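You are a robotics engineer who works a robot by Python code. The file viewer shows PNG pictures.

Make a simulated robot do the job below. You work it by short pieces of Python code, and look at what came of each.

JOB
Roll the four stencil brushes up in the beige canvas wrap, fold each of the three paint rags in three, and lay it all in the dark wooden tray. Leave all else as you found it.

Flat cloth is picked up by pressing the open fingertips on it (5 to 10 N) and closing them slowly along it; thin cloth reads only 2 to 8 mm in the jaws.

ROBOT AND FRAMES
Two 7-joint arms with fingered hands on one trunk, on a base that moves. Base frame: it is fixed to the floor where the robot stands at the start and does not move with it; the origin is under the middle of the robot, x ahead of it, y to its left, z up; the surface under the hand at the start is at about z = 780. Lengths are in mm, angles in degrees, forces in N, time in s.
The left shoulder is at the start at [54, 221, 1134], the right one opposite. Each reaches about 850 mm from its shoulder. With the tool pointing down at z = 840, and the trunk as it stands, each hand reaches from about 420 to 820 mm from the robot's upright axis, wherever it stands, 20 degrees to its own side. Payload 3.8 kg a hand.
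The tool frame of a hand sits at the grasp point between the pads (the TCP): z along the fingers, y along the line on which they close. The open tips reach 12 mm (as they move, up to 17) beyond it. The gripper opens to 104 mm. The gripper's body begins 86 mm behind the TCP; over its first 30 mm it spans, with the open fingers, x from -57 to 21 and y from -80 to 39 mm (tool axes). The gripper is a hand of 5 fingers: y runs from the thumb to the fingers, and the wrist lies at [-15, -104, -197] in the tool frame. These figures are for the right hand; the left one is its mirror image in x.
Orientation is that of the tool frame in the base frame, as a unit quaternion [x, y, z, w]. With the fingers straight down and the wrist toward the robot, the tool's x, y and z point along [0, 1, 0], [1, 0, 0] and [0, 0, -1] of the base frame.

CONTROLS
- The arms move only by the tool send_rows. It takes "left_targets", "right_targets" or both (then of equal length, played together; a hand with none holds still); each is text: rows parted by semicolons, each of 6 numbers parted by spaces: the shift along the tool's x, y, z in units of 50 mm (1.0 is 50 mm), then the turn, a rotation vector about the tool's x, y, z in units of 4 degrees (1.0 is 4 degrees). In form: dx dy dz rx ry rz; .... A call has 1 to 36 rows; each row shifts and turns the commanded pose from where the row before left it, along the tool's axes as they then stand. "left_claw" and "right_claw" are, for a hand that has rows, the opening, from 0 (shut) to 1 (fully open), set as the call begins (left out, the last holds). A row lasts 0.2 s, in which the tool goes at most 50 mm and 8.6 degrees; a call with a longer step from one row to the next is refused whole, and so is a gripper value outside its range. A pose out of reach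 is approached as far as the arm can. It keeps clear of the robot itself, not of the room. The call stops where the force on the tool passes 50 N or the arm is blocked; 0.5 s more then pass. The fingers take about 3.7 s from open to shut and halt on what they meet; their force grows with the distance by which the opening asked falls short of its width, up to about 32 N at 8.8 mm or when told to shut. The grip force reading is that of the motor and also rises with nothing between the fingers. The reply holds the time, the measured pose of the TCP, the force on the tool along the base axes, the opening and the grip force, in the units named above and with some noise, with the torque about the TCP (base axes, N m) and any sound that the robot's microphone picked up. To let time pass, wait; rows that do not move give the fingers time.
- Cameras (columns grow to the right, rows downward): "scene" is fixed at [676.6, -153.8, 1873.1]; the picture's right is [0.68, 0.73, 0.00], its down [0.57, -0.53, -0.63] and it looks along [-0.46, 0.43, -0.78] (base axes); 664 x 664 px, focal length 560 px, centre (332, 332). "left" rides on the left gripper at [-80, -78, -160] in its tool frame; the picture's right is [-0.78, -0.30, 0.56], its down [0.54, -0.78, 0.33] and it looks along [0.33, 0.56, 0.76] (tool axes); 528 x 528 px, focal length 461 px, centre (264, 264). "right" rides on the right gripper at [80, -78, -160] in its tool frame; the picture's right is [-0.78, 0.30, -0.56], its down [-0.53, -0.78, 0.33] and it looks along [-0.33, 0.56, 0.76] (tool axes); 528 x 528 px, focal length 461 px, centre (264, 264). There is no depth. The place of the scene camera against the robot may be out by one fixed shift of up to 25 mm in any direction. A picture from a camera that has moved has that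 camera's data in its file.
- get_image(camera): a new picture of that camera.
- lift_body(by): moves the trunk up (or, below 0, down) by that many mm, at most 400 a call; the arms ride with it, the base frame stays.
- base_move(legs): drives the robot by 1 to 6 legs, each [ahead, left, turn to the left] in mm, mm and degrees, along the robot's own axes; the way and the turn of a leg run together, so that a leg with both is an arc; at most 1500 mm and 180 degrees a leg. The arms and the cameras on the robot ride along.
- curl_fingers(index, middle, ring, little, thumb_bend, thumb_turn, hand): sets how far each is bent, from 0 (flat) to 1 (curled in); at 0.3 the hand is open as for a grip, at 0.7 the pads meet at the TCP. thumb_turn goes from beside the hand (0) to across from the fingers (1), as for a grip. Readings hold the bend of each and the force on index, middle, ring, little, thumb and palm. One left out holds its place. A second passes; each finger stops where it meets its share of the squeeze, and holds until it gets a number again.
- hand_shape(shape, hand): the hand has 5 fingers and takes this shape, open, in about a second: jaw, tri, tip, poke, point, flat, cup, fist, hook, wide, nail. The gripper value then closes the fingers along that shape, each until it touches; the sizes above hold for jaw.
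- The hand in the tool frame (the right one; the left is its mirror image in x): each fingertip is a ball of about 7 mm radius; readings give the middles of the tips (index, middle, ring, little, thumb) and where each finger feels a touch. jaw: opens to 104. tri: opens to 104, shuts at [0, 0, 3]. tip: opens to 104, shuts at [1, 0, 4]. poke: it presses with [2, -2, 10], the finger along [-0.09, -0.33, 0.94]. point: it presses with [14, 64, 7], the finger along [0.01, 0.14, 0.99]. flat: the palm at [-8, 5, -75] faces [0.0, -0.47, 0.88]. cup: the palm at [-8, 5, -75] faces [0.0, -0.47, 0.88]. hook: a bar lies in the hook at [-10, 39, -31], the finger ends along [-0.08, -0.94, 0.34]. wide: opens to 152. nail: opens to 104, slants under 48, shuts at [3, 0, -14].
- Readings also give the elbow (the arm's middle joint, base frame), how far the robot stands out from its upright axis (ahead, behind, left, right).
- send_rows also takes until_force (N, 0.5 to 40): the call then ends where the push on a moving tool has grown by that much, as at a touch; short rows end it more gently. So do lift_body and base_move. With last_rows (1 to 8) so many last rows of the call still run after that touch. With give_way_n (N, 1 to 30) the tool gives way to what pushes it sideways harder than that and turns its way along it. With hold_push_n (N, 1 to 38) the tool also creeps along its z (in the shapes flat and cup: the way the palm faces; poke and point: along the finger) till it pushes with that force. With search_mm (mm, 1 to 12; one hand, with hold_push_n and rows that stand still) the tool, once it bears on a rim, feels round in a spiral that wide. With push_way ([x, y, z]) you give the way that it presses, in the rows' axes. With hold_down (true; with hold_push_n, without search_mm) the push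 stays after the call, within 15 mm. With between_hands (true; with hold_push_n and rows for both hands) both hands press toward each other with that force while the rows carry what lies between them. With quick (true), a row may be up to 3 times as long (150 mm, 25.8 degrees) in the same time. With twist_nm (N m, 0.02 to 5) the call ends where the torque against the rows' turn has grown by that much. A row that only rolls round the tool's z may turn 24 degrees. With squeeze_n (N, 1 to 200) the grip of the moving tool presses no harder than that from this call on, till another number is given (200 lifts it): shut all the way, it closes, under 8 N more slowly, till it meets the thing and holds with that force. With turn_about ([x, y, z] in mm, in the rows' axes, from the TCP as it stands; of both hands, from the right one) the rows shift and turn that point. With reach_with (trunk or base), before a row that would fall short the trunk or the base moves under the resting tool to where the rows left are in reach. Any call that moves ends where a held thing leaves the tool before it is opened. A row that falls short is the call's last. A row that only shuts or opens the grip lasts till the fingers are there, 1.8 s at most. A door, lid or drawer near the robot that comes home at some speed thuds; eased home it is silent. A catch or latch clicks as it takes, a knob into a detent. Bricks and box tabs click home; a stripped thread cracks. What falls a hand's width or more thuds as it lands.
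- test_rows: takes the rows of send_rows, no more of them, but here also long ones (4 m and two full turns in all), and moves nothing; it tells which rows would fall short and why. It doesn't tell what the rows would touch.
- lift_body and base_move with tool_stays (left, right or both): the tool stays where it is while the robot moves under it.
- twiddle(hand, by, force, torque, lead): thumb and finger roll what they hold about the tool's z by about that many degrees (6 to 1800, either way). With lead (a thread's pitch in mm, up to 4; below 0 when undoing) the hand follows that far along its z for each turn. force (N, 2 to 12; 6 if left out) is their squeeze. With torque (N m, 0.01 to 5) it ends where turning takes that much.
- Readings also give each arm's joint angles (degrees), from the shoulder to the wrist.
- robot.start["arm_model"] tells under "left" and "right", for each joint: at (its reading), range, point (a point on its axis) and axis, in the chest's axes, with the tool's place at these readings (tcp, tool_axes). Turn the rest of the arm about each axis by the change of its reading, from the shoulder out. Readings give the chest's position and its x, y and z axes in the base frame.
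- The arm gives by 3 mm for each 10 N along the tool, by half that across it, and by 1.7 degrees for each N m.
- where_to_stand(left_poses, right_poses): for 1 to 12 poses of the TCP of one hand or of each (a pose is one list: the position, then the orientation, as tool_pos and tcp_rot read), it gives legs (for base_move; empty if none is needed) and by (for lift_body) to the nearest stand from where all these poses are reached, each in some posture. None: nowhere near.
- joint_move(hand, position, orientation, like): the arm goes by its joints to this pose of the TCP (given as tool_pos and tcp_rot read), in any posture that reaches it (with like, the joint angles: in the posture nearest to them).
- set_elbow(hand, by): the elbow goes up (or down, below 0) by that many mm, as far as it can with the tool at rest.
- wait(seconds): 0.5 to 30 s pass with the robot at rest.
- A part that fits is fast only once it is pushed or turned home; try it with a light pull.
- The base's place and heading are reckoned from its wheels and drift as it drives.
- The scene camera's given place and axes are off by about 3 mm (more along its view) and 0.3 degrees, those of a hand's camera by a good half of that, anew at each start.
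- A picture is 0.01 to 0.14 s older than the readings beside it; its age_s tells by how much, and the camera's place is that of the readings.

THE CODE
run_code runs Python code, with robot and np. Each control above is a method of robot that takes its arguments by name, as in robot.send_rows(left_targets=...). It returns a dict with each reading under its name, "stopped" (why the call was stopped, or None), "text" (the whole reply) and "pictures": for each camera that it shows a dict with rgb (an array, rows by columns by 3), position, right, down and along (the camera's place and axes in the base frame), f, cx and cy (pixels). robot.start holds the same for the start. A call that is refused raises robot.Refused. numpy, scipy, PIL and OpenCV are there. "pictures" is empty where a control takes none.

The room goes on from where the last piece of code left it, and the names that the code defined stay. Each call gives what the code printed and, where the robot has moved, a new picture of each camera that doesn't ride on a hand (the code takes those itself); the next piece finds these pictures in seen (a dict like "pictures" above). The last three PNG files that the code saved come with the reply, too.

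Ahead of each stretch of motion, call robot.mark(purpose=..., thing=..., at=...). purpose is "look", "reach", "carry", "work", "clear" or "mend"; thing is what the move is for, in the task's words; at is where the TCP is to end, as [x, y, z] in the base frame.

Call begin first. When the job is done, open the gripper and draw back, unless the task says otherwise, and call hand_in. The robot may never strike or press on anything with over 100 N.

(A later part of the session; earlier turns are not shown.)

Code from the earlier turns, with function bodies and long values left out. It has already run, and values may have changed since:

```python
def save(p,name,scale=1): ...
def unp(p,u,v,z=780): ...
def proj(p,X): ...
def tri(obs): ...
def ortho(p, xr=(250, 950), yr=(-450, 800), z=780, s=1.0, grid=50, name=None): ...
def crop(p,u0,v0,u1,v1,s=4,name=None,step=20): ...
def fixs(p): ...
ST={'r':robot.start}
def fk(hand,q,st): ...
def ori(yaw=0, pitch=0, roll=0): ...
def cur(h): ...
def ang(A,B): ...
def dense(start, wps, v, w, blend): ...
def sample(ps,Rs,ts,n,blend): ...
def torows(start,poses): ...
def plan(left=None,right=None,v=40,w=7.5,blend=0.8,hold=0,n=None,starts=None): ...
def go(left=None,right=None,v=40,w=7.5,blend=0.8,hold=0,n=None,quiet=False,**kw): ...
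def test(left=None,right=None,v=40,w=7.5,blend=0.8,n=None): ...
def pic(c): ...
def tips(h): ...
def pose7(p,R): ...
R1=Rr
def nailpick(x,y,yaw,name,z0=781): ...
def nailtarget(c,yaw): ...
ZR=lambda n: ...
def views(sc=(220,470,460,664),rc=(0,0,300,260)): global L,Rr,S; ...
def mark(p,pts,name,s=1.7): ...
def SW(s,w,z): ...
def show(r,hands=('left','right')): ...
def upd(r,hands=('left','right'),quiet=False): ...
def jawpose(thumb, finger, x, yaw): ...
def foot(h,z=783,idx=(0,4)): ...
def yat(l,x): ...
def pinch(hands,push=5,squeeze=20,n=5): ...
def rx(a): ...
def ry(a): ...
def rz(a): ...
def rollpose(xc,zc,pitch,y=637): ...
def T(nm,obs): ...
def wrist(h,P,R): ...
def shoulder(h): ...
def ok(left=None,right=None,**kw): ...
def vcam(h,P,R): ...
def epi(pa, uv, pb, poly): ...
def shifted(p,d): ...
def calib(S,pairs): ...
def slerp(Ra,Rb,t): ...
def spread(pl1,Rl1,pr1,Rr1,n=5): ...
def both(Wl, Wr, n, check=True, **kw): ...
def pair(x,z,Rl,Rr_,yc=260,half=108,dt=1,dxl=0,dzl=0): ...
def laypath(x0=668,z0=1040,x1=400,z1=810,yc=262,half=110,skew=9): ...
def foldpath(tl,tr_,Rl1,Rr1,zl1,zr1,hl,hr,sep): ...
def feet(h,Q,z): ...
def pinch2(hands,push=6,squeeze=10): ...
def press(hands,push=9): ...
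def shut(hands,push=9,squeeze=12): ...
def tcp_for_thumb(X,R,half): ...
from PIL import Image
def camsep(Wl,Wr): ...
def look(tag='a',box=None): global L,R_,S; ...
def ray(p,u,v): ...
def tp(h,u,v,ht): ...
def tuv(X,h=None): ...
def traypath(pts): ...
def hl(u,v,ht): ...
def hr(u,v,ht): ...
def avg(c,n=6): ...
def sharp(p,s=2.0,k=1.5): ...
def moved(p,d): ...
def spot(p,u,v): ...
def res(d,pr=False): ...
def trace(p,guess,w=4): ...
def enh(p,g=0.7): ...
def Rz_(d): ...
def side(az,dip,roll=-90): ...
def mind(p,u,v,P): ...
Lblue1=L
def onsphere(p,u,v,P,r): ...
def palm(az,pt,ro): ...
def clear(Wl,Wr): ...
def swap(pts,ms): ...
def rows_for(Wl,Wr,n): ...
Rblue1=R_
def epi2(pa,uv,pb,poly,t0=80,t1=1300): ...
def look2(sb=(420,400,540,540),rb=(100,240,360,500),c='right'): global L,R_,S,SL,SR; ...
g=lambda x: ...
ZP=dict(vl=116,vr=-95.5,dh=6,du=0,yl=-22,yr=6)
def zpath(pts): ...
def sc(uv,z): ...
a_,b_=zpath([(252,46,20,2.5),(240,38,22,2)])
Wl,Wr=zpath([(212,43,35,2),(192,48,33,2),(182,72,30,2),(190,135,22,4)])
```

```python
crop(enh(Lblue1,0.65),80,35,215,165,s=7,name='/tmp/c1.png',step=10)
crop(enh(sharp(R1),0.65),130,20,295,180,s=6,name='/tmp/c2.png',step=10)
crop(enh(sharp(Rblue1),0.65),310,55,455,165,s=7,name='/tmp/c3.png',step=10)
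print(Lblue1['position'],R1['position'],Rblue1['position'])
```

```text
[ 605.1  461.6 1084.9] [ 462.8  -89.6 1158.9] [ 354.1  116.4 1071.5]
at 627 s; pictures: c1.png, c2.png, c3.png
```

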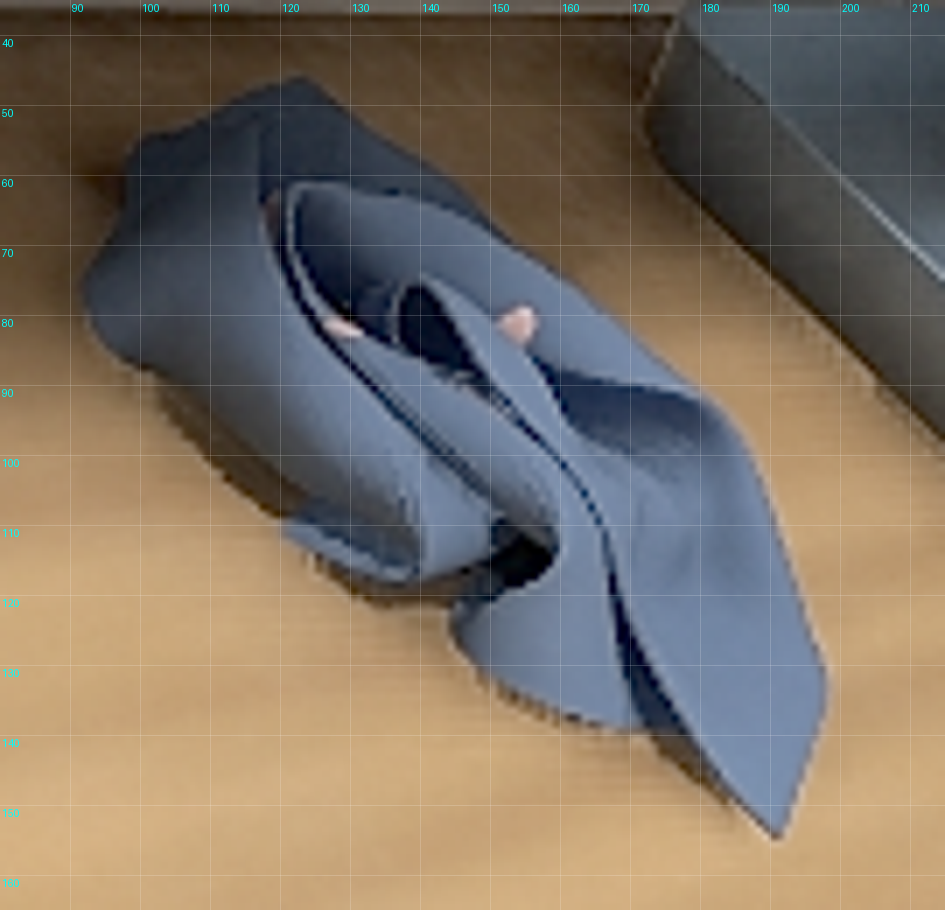

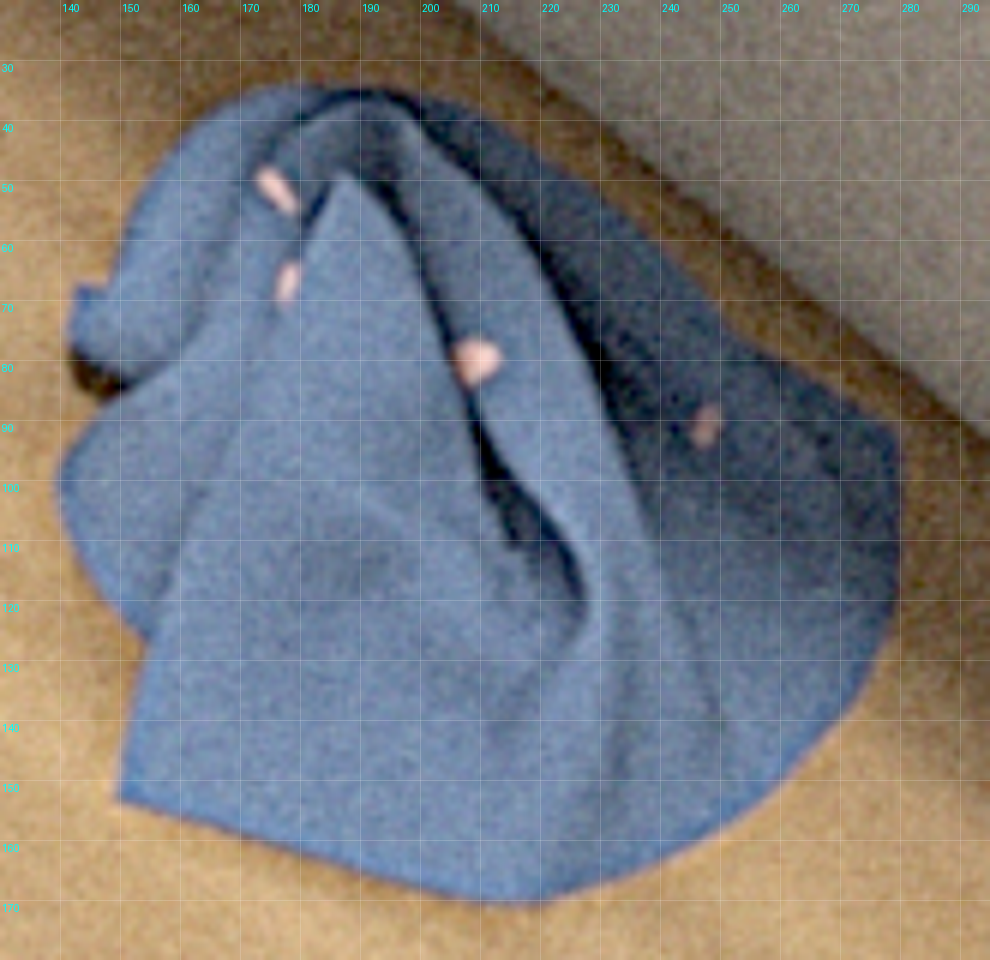

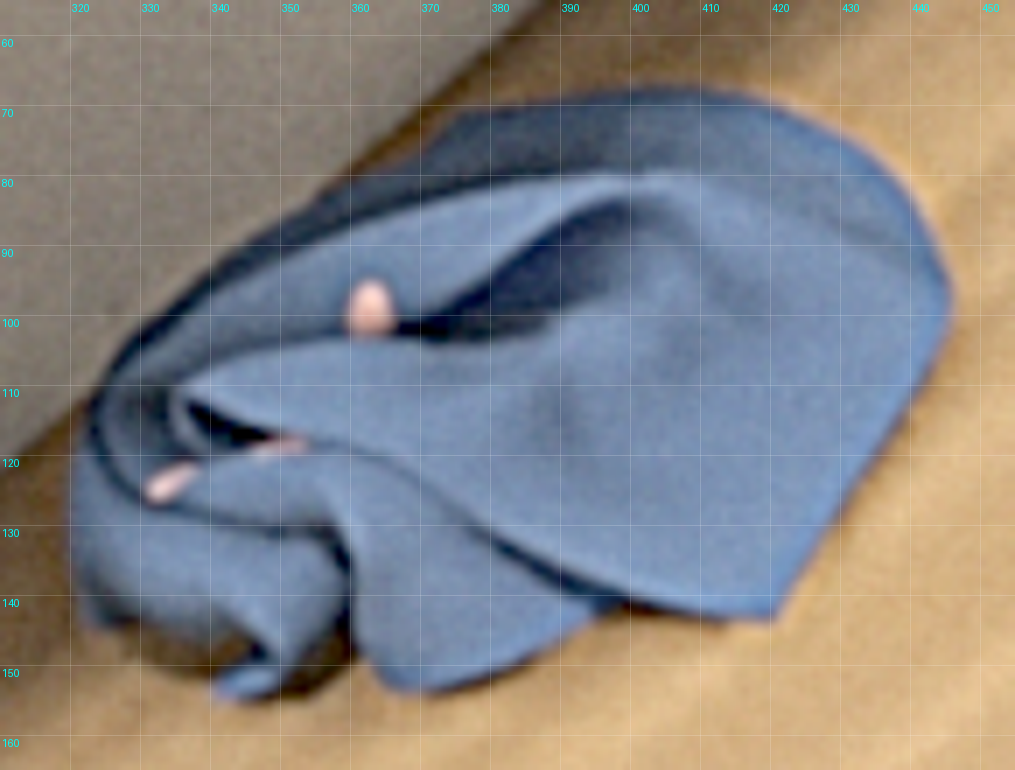

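```python
print(ST['r']['left_elbow'],ST['r']['right_elbow'],ST['r']['left_joint angles'],ST['r']['right_joint angles'])
robot.mark(purpose='reach',thing='blue paint rag',at=[510,95,925])
r=upd(robot.base_move(legs=[[24,-426,0]])); print(r['robot x, y, heading'],r['left_elbow'])
S=avg('scene',4); L=avg('left',2); R_=avg('right',3); Lb0,Rb0=L,R_
crop(enh(sharp(S,1.0,0.8),0.9),410,290,650,500,s=4.5,name='/tmp/c1.png',step=0)
Image.fromarray(np.hstack([L['rgb'],R_['rgb']])).resize((1584,792),Image.LANCZOS).save('/tmp/h.png')
```

```text
[171.0, 1093.1, 1073.0] [171.9, 200.0, 987.9] [72.0, 63.2, -75.6, 133.0, 21.1, -61.2, 69.4] [49.1, 48.2, -51.8, 129.3, 14.8, -72.9, 57.9]
t 630.2 stopped: None
  left [504.6, 317.2, 927.3] y [ 0.9  -0.22  0.38] z [ 0.37 -0.08 -0.93] F [-0.6, 0.0, 0.7] open 19.2 grip 0.1
  right [515.9, 92.9, 925.1] y [0.92 0.13 0.37] z [ 0.37  0.06 -0.93] F [-0.2, 0.1, 0.1] open 18.4 grip 0.0
[-6.2, 197.8, -0.3] [193.9, 667.1, 1073.0]
at 630 s; pictures: scene, c1.png, h.png
```

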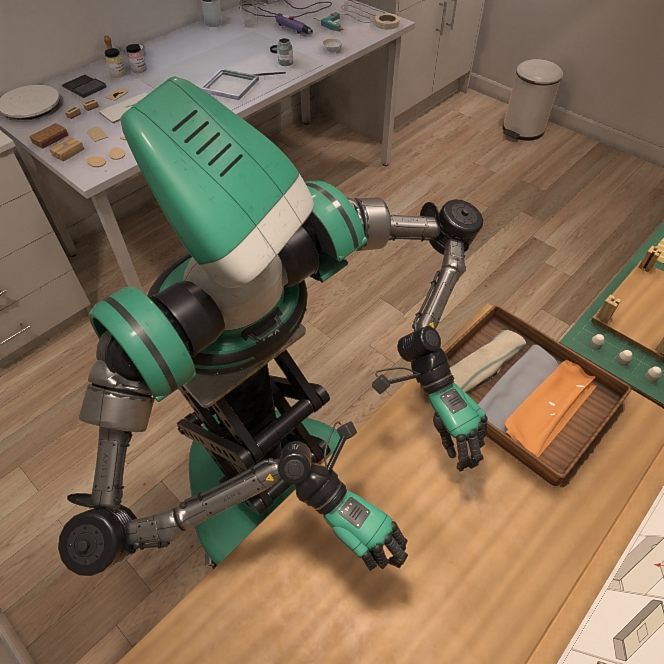

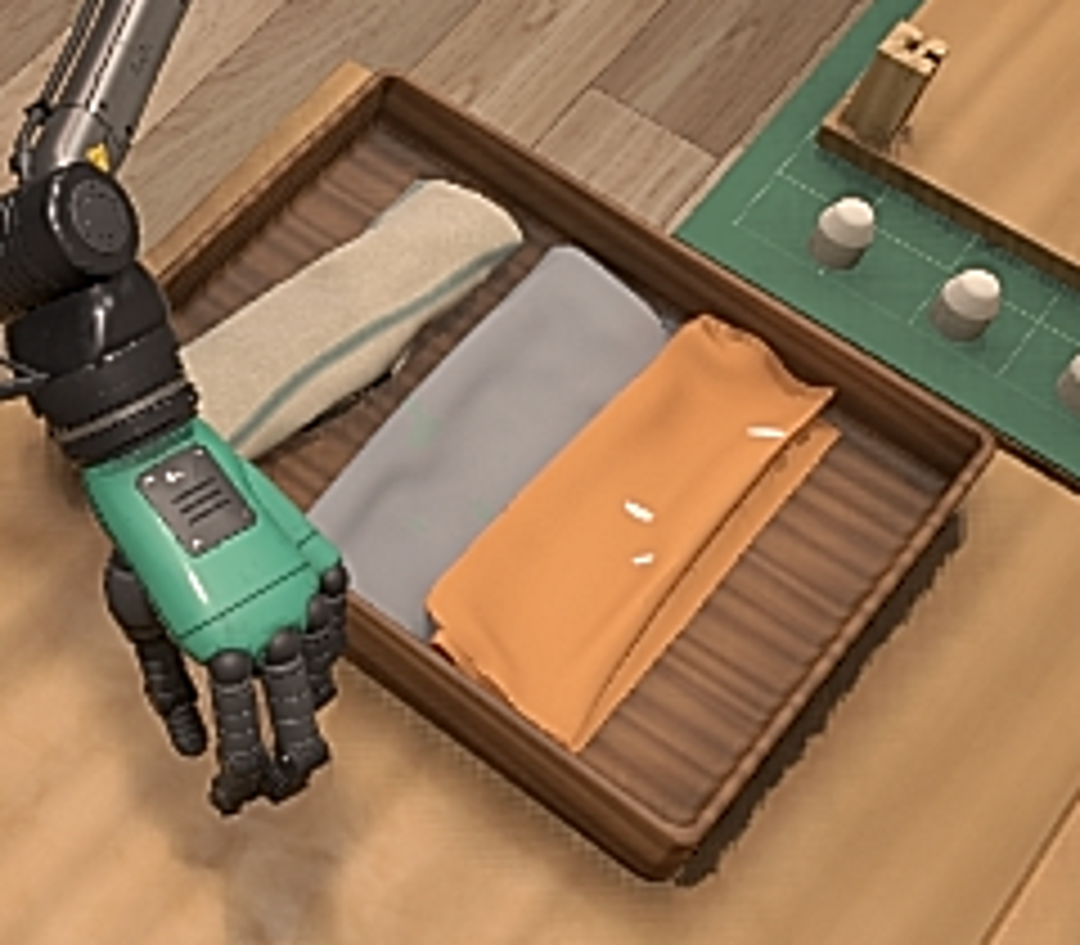

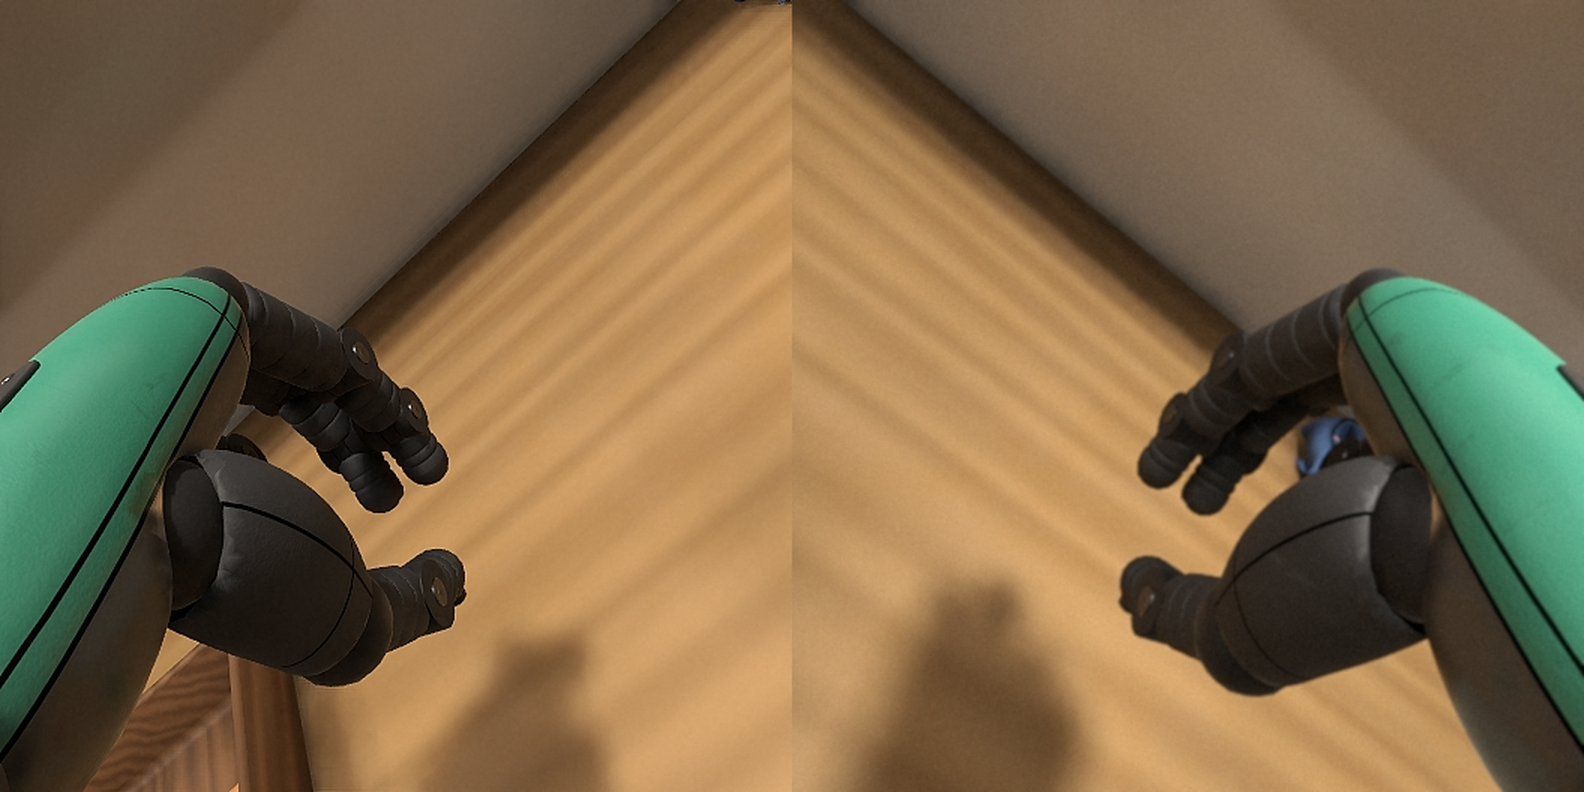

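```python
Rq=ori(-40,38); P=np.array([742,-62,892.])
print(ok(right=[(P,Rq)]))
robot.mark(purpose='reach',thing='blue paint rag',at=[800,-110,805])
r=go(right=[(P,Rq)],right_claw=0.3); robot.wait(seconds=0.5)
Rb1=avg('right',4)
r=upd(robot.lift_body(by=-62)); print(r['left_elbow'],r['right_elbow'],shoulder('right'))
Rb2=avg('right',6)
Image.fromarray(np.hstack([enh(sharp(Rb1))['rgb'],enh(sharp(Rb2))['rgb']])).resize((1584,792),Image.LANCZOS).save('/tmp/c1.png')
```

```text
(True, 'every row is in reach')
t 632.0 stopped: None
  right [742.5, -61.5, 892.8] y [ 0.6  -0.51  0.62] z [ 0.47 -0.39 -0.79] F [-0.5, 0.6, -0.1] open 30.4 grip 0.0
t 633.9 stopped: None
  left [503.5, 318.0, 867.1] y [ 0.9  -0.22  0.38] z [ 0.37 -0.09 -0.93] F [-0.6, 0.0, 0.7] open 19.2 grip 0.0
  right [741.6, -61.8, 832.8] y [ 0.61 -0.5   0.61] z [ 0.47 -0.4  -0.79] F [-0.4, 0.1, 0.0] open 30.4 grip 0.1
[183.1, 645.0, 914.9] [271.9, -49.0, 857.1] [  68.46454984  -22.67429497 1067.54289962]
at 634 s; pictures: scene, c1.png
```

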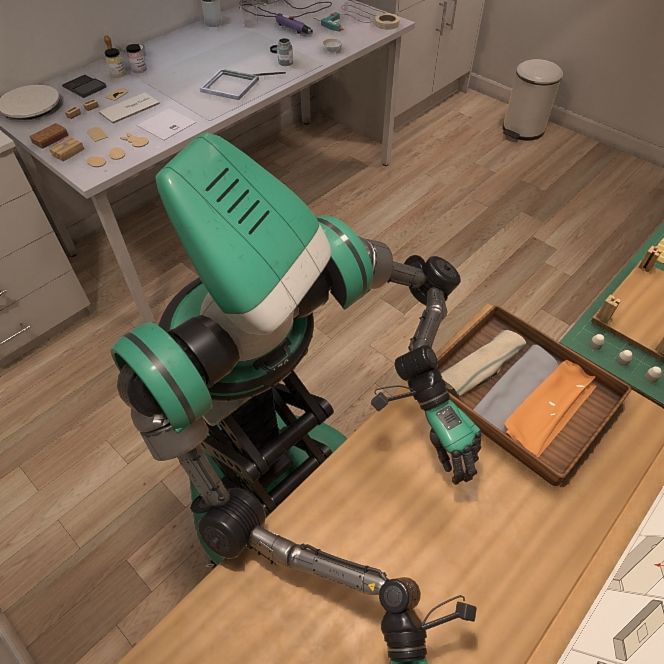

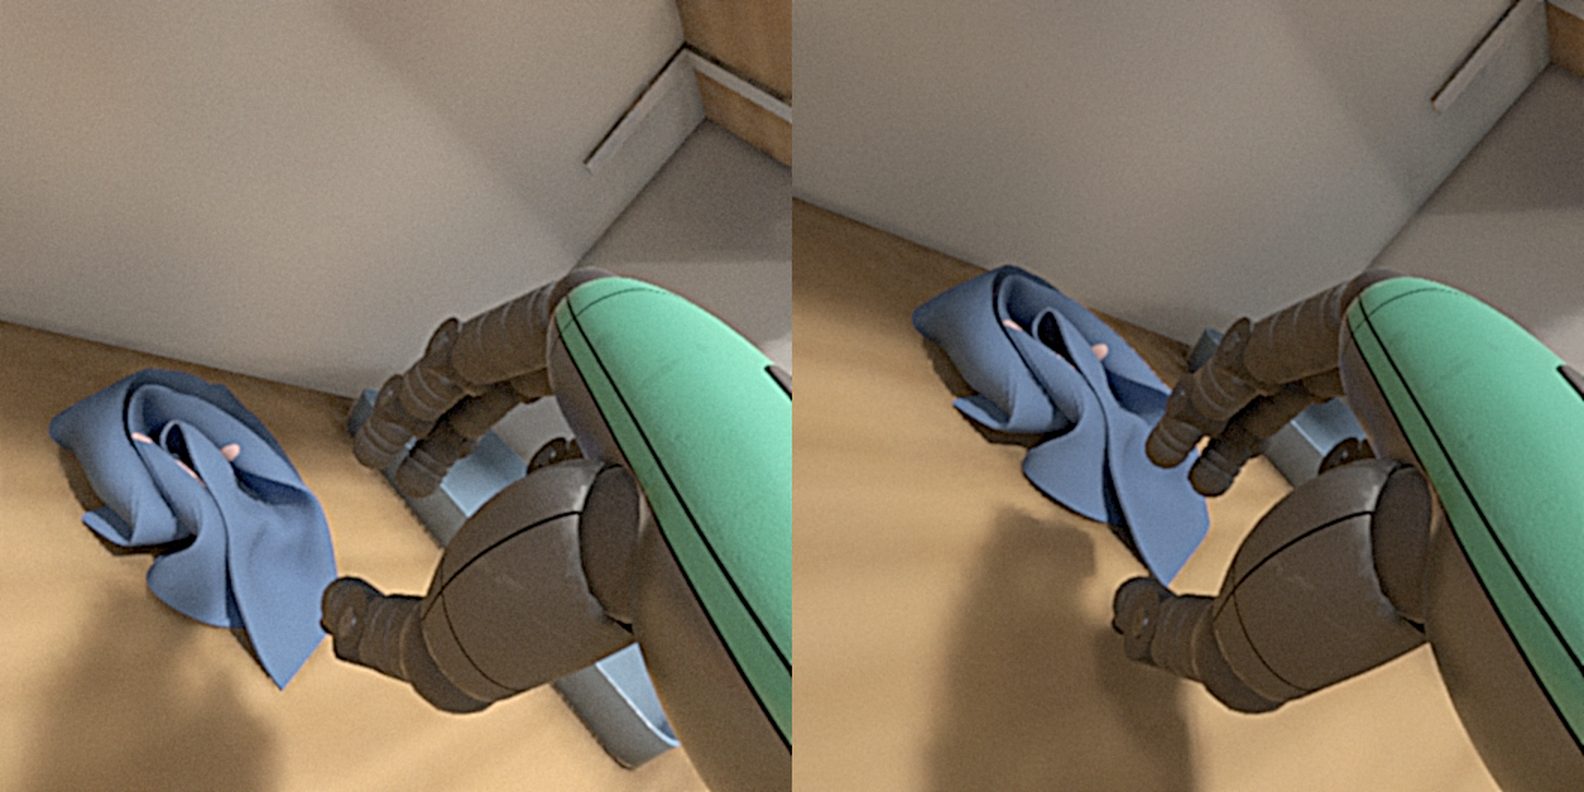

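```python
crop(enh(sharp(Rb1,1.8,1.2),0.65),90,330,240,470,s=6.5,name='/tmp/c1.png',step=10)
crop(enh(sharp(Rb2,1.8,1.2),0.65),145,260,295,400,s=6.5,name='/tmp/c2.png',step=10)
```

```text
at 634 s; pictures: c1.png, c2.png
```

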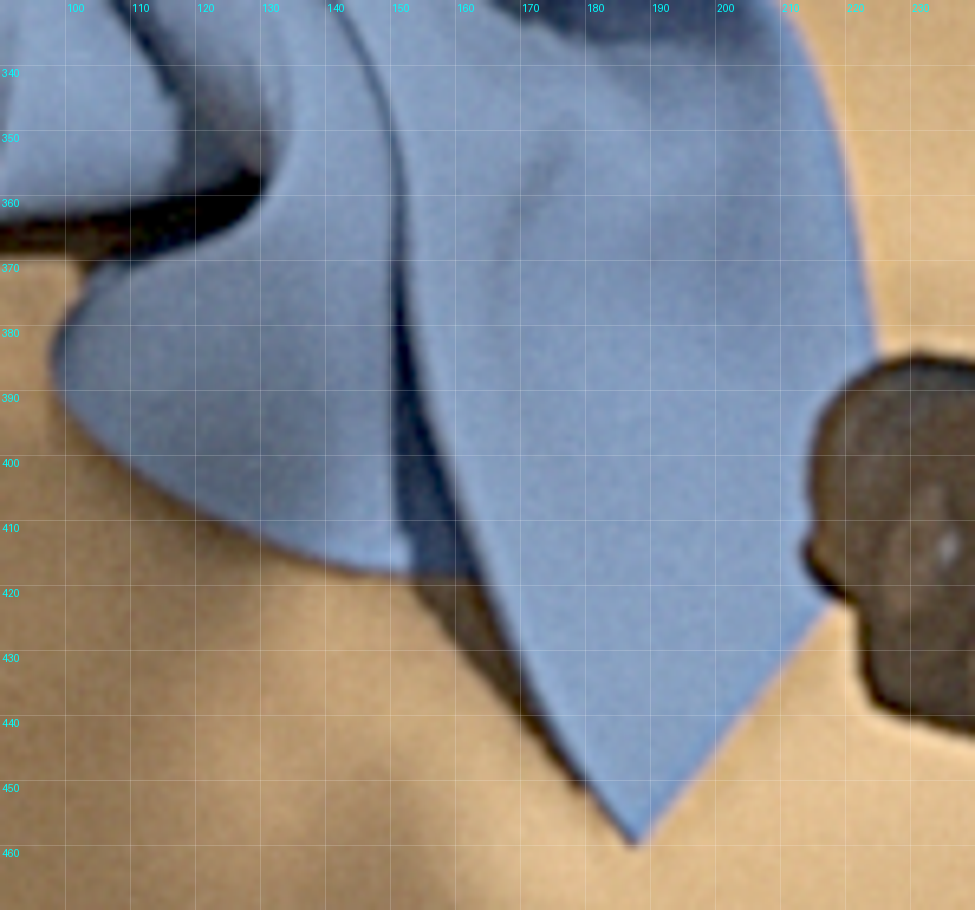

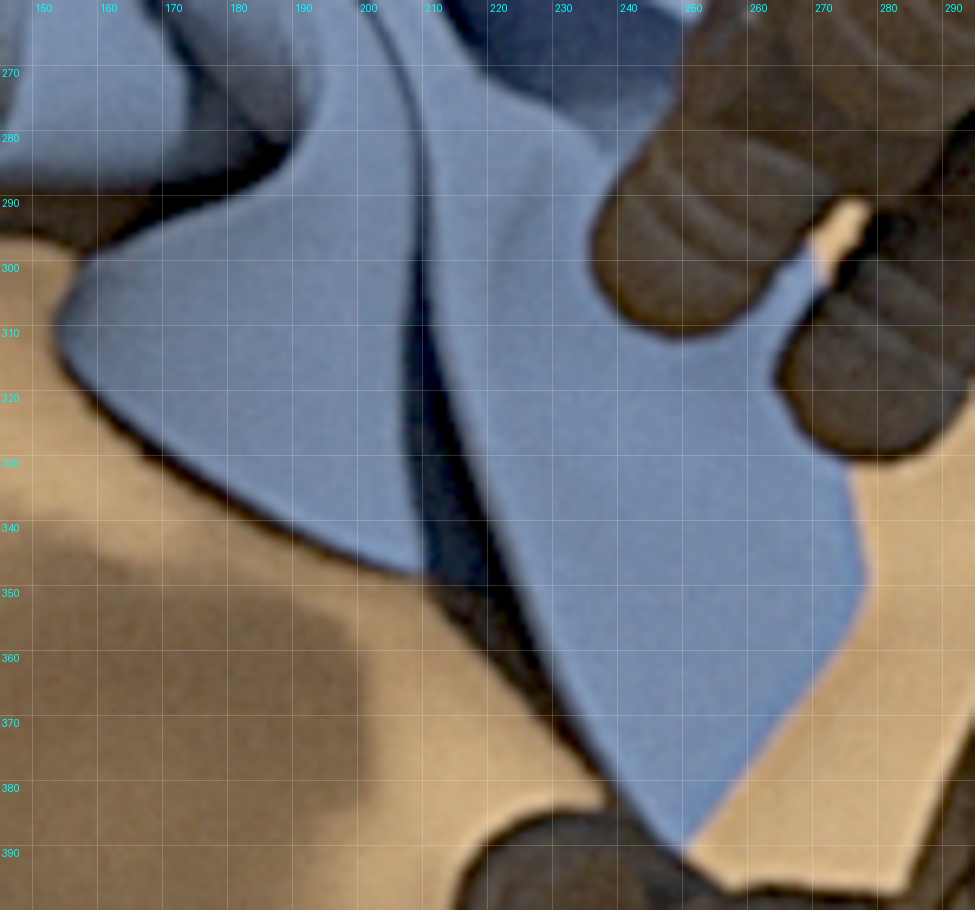

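```python
C=T('corner',[(Rb1,188,460),(Rb2,250,391)]); print(unp(Rb1,188,460,784),unp(Rb2,250,391,784))
p1=[(188,460),(178,446),(170,431),(164,418),(158,402),(153,380),(152,360),(150,345)]
for uv in [(240,380),(230,362),(223.5,347),(217,330),(212,310),(210.5,290)]:
    X,e=epi2(Rb2,uv,Rb1,p1,150,400); print(uv,X,e,np.linalg.norm(X-C).round())
print('shadow',[unp(Rb2,*uv,783).round(1) for uv in [(236,379),(222,364),(211,350)]])
T('lobe',[(Rb1,153,418),(Rb2,210.5,348.5)]); T('lobe2',[(Rb1,98,386),(Rb2,153,311)])
print('eR',unp(Rb2,278,349,784),unp(Rb1,218,423,784))
```

```text
corner [ 752. -116.  788.] [[0.4, 0.5], [-0.5, -0.5]]
[ 754.37214982 -121.56381552  784.        ] [ 754.62614589 -124.44358474  784.        ]
(240, 380) [ 760. -117.  787.] 0.1 8.0
(230, 362) [ 770. -112.  791.] 0.1 19.0
(223.5, 347) [ 777. -108.  796.] 0.1 27.0
(217, 330) [ 786. -105.  800.] 0.1 38.0
(212, 310) [ 796. -104.  806.] 0.3 49.0
(210.5, 290) [ 803. -101.  814.] 0.2 59.0
shadow [array([ 764.5, -121.1,  783. ]), array([ 775.9, -117.9,  783. ]), array([ 786.8, -116.7,  783. ])]
lobe [ 784. -110.  787.] [[0.3, 0.3], [-0.3, -0.3]]
lobe2 [812. -84. 787.] [[-0.3, -0.2], [0.2, 0.2]]
eR [ 786.41747343 -193.98440094  784.        ] [ 773.45530018 -167.74174946  784.        ]
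at 634 s; pictures: none, as the robot has not moved
```

```python
Rq=ori(-42,41); th=np.array(ST['r']['right_fingertips'][4]); print(th)
def tcpT(X): return np.array(X,float)-Rq@th
W=[(tcpT([776,-84,808]),Rq),(tcpT([781,-90,797]),Rq)]
print(ok(right=W))
robot.mark(purpose='reach',thing='corner of the blue paint rag',at=tcpT([766,-123,797]).round().tolist())
r=go(right=W,n=6); print(r['right_elbow'])
r=go(right=[(tcpT([781,-91,786]),Rq)],n=6,until_force=1.5); print(tips('right').round(1),r['right_elbow'])
Rb3=avg('right',4); crop(enh(sharp(Rb3,1.8,1.2),0.65),130,260,350,470,s=4.5,name='/tmp/c1.png',step=20)
```

```text
[  0.5 -23.8   2.8]
(True, 'every row is in reach')
t 635.4 stopped: None
  right [793.6, -101.0, 813.2] y [ 0.56 -0.51  0.65] z [ 0.49 -0.44 -0.76] F [-0.4, 0.5, 0.1] open 30.4 grip 0.0
[307.9, -49.0, 899.2]
t 636.5 stopped: stopped in row 3 (right hand): the force on the tool changed by as much as was asked; the commanded pose now lies on the row's line, as far along as the tool got
  right [793.2, -101.0, 812.2] y [ 0.56 -0.5   0.66] z [ 0.49 -0.44 -0.75] F [-0.3, 0.3, 0.4] open 31.8 grip 0.0
[[ 813.9 -107.4  824.4]
 [ 801.9 -119.6  823.2]
 [ 744.8  -91.7  848.8]
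 [ 734.6  -96.4  853.6]
 [ 781.   -89.9  793.9]] [308.3, -48.9, 898.0]
at 637 s; pictures: scene, c1.png
```

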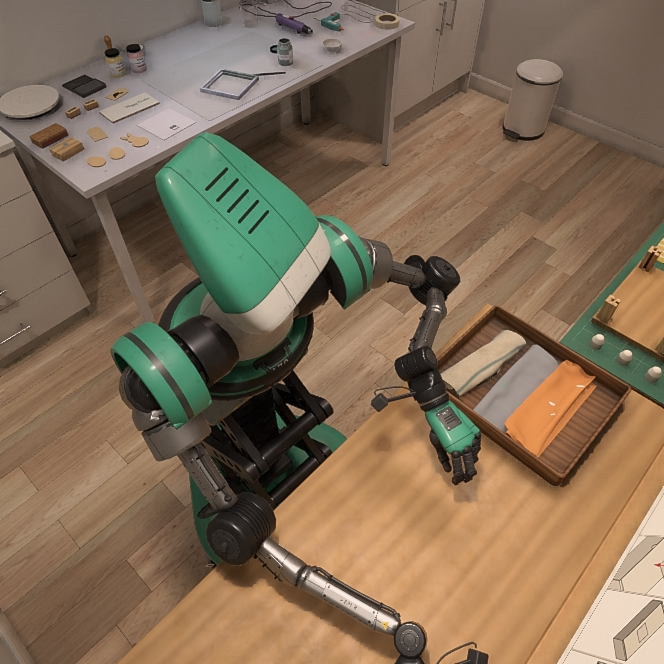

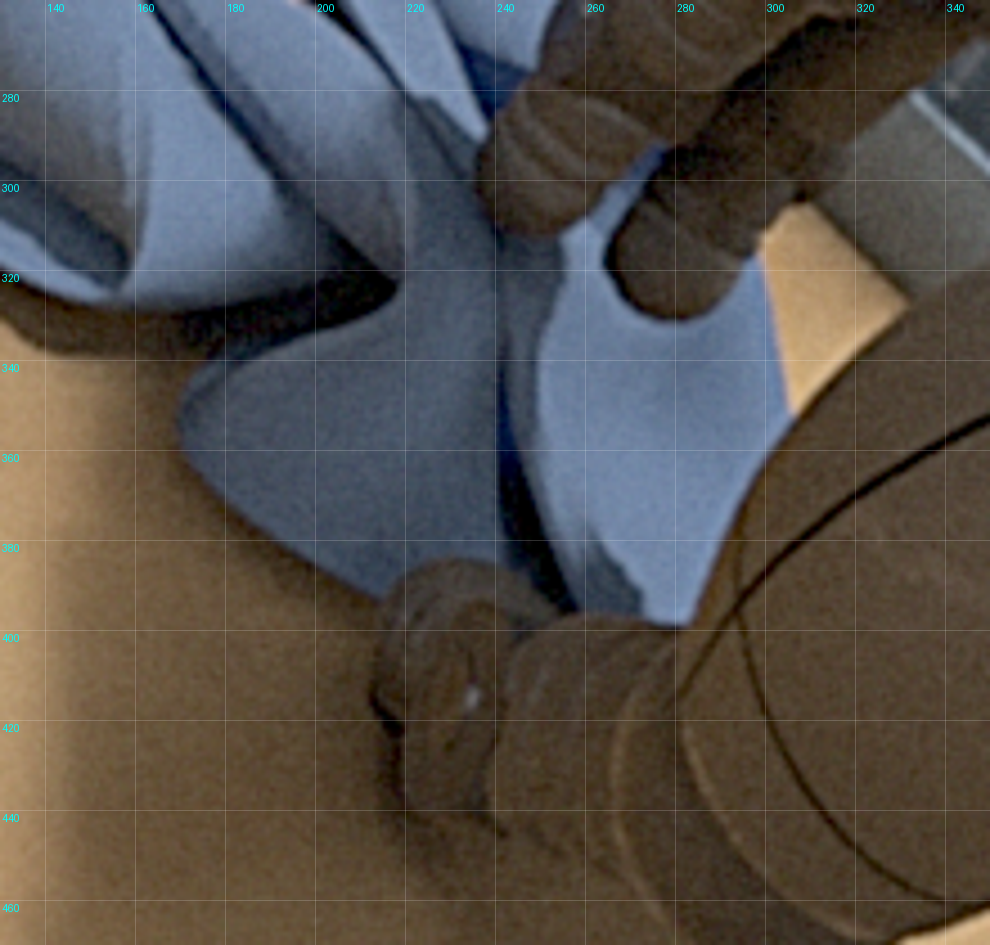

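```python
W=[(tcpT([785,-101,794.8]),Rq),(tcpT([786,-111,795.5]),Rq),(tcpT([785,-119,798]),Rq)]
r=go(right=W,n=8,until_force=4); print(tips('right').round(1))
Rb4=avg('right',4); crop(enh(sharp(Rb4,1.8,1.2),0.6),130,260,350,470,s=4.5,name='/tmp/c1.png',step=20)
```

```text
t 638.5 stopped: None
  right [797.1, -130.3, 815.3] y [ 0.56 -0.51  0.65] z [ 0.48 -0.44 -0.76] F [-0.3, 0.6, 0.4] open 31.8 grip 0.0
[[ 818.1 -136.4  827.4]
 [ 805.8 -149.   826.2]
 [ 749.  -121.   852.2]
 [ 738.7 -125.7  857.1]
 [ 785.1 -119.7  797.8]]
at 639 s; pictures: scene, c1.png
```

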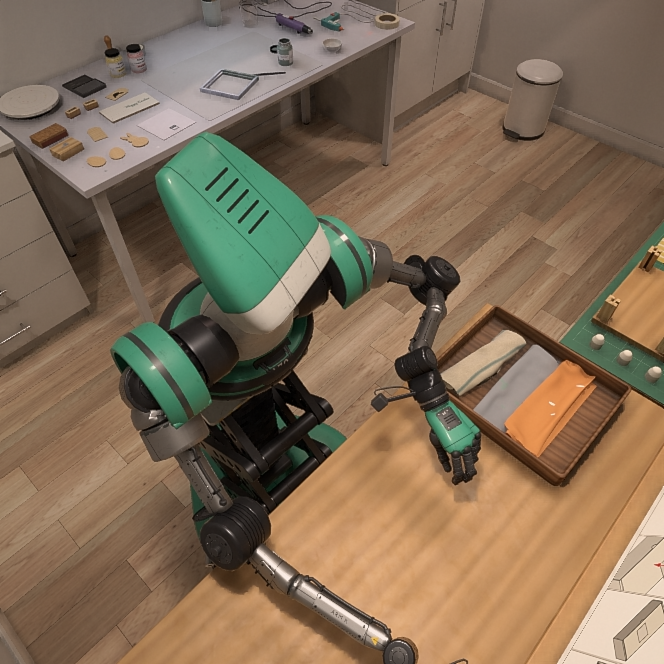

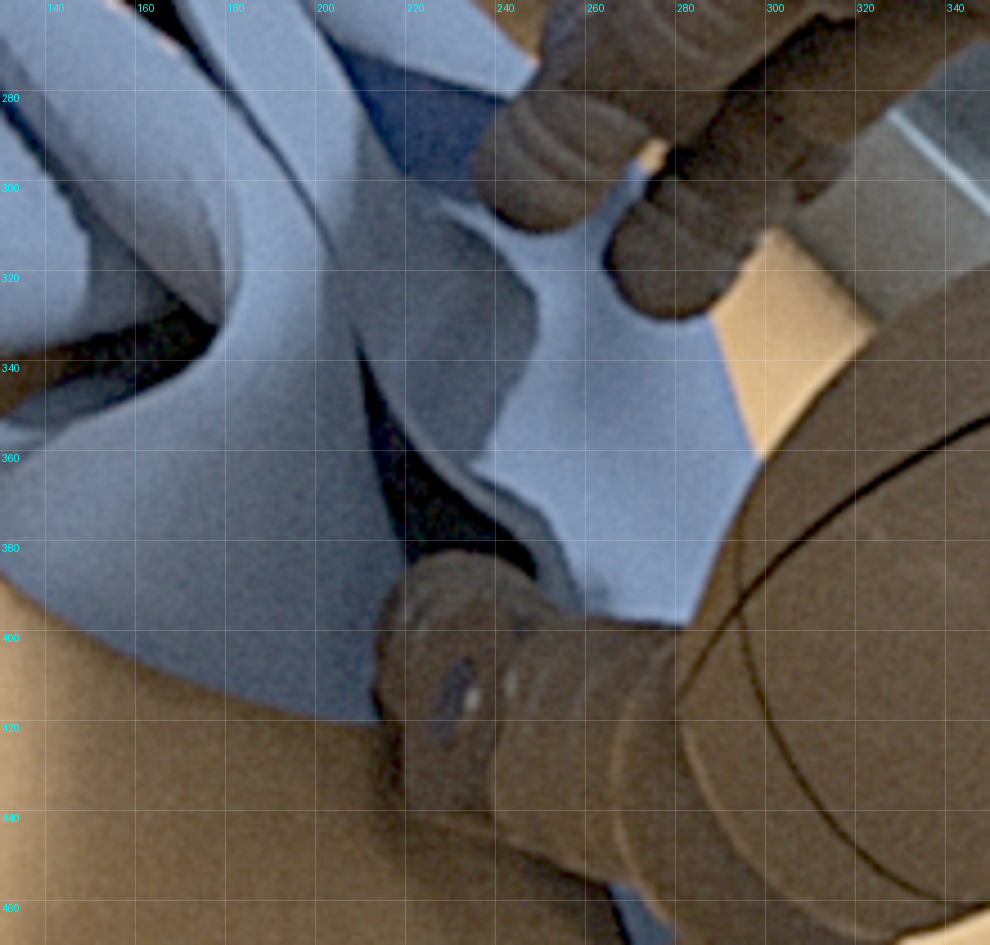

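```python
for uv in [(208,335),(214,352),(228,365),(243,376),(250,392)]:
    print(uv,[unp(Rb4,*uv,z).round().tolist() for z in (798,804,810,816)])
print('lobe shadow',[unp(Rb4,*uv,z).round().tolist() for uv,z in [((212,360),800),((219,382),793),((210,420),788)]])
print(proj(Rb4,tips('right')[4]))
crop(enh(sharp(Rb4,1.8,1.0),0.5),180,320,330,528,s=5,name='/tmp/c1.png',step=10)
```

```text
(208, 335) [[823.0, -138.0, 798.0], [817.0, -126.0, 804.0], [810.0, -114.0, 810.0], [804.0, -101.0, 816.0]]
(214, 352) [[812.0, -132.0, 798.0], [807.0, -120.0, 804.0], [801.0, -109.0, 810.0], [795.0, -97.0, 816.0]]
(228, 365) [[804.0, -135.0, 798.0], [799.0, -123.0, 804.0], [794.0, -111.0, 810.0], [789.0, -99.0, 816.0]]
(243, 376) [[798.0, -140.0, 798.0], [793.0, -127.0, 804.0], [788.0, -115.0, 810.0], [783.0, -103.0, 816.0]]
(250, 392) [[789.0, -135.0, 798.0], [785.0, -123.0, 804.0], [781.0, -111.0, 810.0], [776.0, -99.0, 816.0]]
lobe shadow [[806.0, -122.0, 800.0], [800.0, -129.0, 793.0], [786.0, -114.0, 788.0]]
[235.09361694 403.13759508]
at 639 s; pictures: c1.png
```

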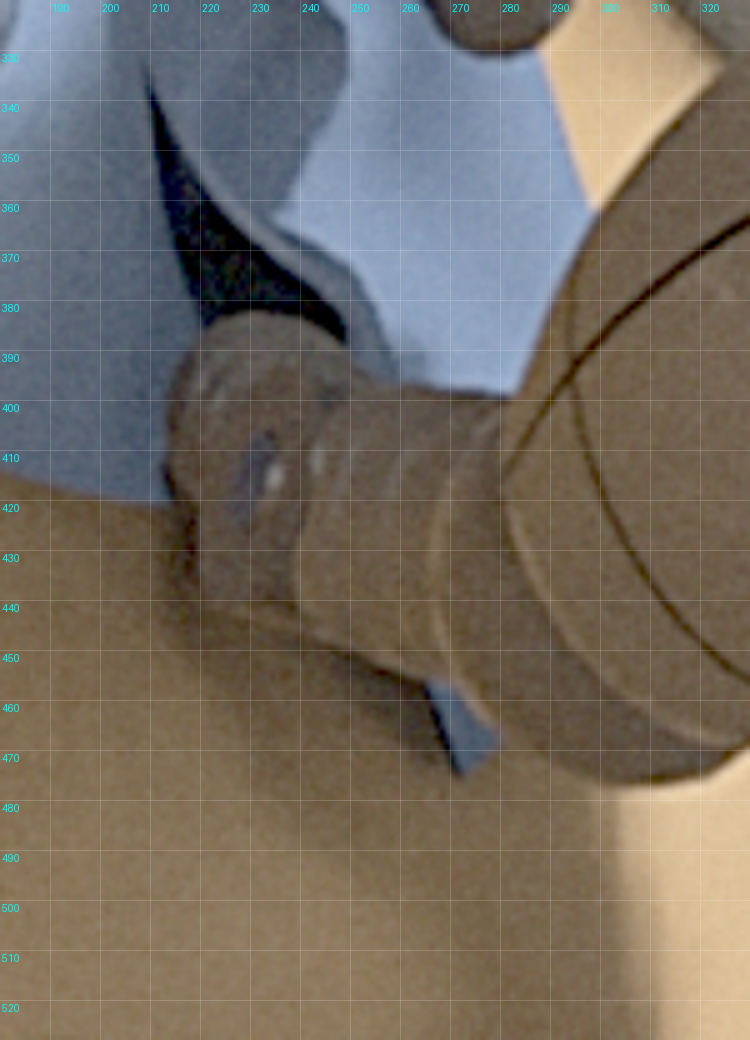

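```python
print('corner',unp(Rb4,272,475,787))
W=[(tcpT([792,-120,797.5]),Rq),(tcpT([798,-124,798.5]),Rq),(tcpT([798,-129,807]),Rq)]
r=go(right=W,n=7,until_force=4); print(tips('right').round(1))
Rb5=avg('right',4); crop(enh(sharp(Rb5,1.8,1.0),0.55),150,280,350,528,s=4.2,name='/tmp/c1.png',step=20)
```

```text
corner [ 757.79967813 -128.06194295  787.        ]
t 640.4 stopped: None
  right [809.4, -139.9, 824.3] y [ 0.55 -0.51  0.66] z [ 0.49 -0.44 -0.75] F [-0.5, 0.2, -0.1] open 31.8 grip 0.0
[[ 828.8 -148.7  835.8]
 [ 818.  -158.6  835.3]
 [ 760.8 -130.7  860.7]
 [ 750.6 -135.4  865.4]
 [ 797.6 -129.4  806.7]]
at 640 s; pictures: scene, c1.png
```

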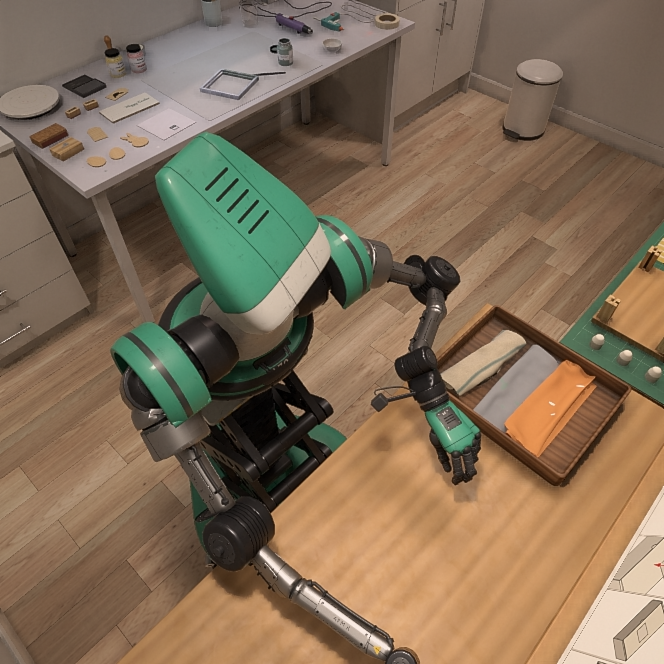

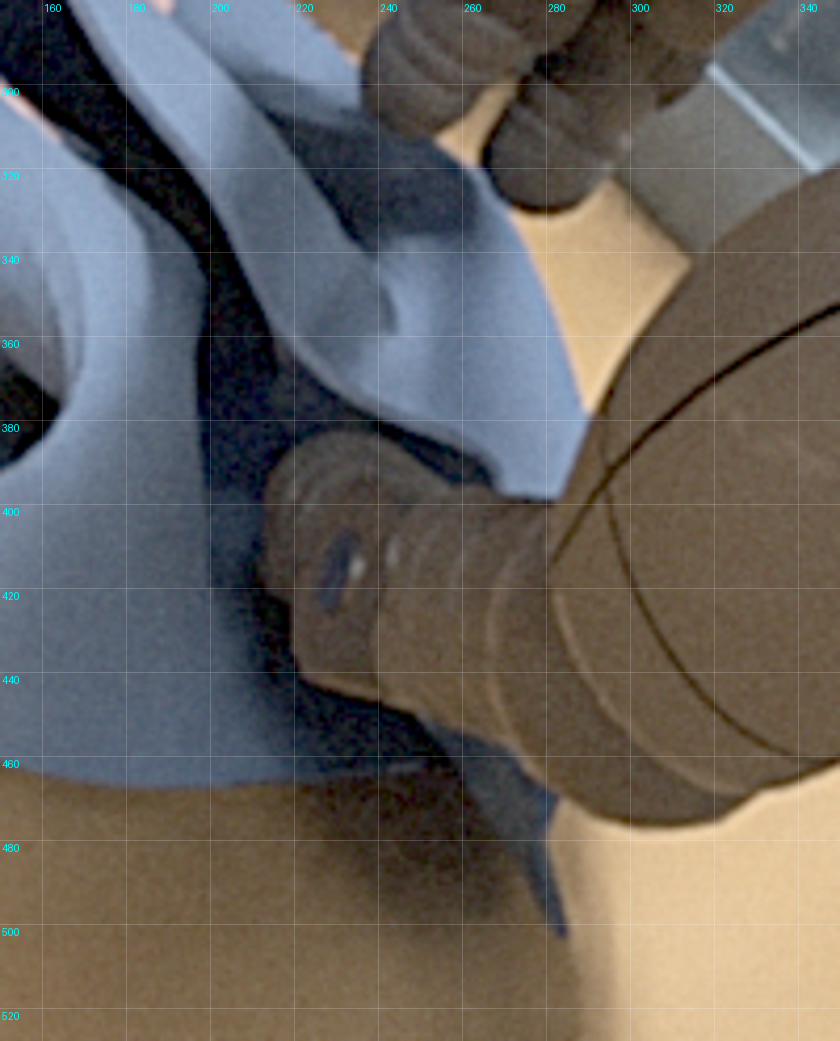

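```python
for uv in [(284,503),(270,480),(255,458),(267,395),(240,378),(215,358),(200,325)]:
    print(uv,[unp(Rb5,*uv,z).round().tolist() for z in (787,793,800,807,814,821)])
print('eR',[unp(Rb5,*uv,787).round().tolist() for uv in [(290,378),(272,330),(280,480),(283,470)]])
print(Rb5['position'])
```

```text
(284, 503) [[762.0, -148.0, 787.0], [760.0, -138.0, 793.0], [759.0, -126.0, 800.0], [758.0, -114.0, 807.0], [756.0, -103.0, 814.0], [755.0, -91.0, 821.0]]
(270, 480) [[772.0, -150.0, 787.0], [770.0, -140.0, 793.0], [768.0, -128.0, 800.0], [766.0, -116.0, 807.0], [764.0, -104.0, 814.0], [762.0, -92.0, 821.0]]
(255, 458) [[783.0, -151.0, 787.0], [780.0, -141.0, 793.0], [778.0, -129.0, 800.0], [775.0, -117.0, 807.0], [772.0, -105.0, 814.0], [769.0, -93.0, 821.0]]
(267, 395) [[812.0, -200.0, 787.0], [808.0, -187.0, 793.0], [803.0, -172.0, 800.0], [799.0, -157.0, 807.0], [794.0, -142.0, 814.0], [789.0, -127.0, 821.0]]
(240, 378) [[826.0, -188.0, 787.0], [821.0, -176.0, 793.0], [815.0, -161.0, 800.0], [810.0, -147.0, 807.0], [804.0, -133.0, 814.0], [798.0, -118.0, 821.0]]
(215, 358) [[841.0, -180.0, 787.0], [835.0, -168.0, 793.0], [829.0, -154.0, 800.0], [822.0, -141.0, 807.0], [815.0, -127.0, 814.0], [809.0, -113.0, 821.0]]
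(200, 325) [[867.0, -191.0, 787.0], [860.0, -179.0, 793.0], [852.0, -164.0, 800.0], [843.0, -150.0, 807.0], [835.0, -135.0, 814.0], [827.0, -121.0, 821.0]]
eR [[821.0, -243.0, 787.0], [867.0, -280.0, 787.0], [770.0, -156.0, 787.0], [773.0, -163.0, 787.0]]
[741.2  28.7 893. ]
at 640 s; pictures: none, as the robot has not moved
```

```python
a1=crop(enh(sharp(Rb1,1.8,1.0),0.55),30,300,140,385,s=7,step=10); a2=crop(enh(sharp(Rb2,1.8,1.0),0.55),85,225,195,310,s=7,step=10)
Image.fromarray(np.hstack([np.array(a1),np.array(a2)])).save('/tmp/c1.png')
a1=crop(enh(sharp(Rb3,1.8,1.0),0.55),80,260,190,345,s=7,step=10); a2=crop(enh(sharp(Rb5,1.8,1.0),0.55),20,315,130,400,s=7,step=10)
Image.fromarray(np.hstack([np.array(a1),np.array(a2)])).save('/tmp/c2.png')
Image.fromarray(enh(sharp(Rb5),0.6)['rgb']).resize((1056,1056),Image.LANCZOS).save('/tmp/c3.png')
```

```text
at 640 s; pictures: c1.png, c2.png, c3.png
```

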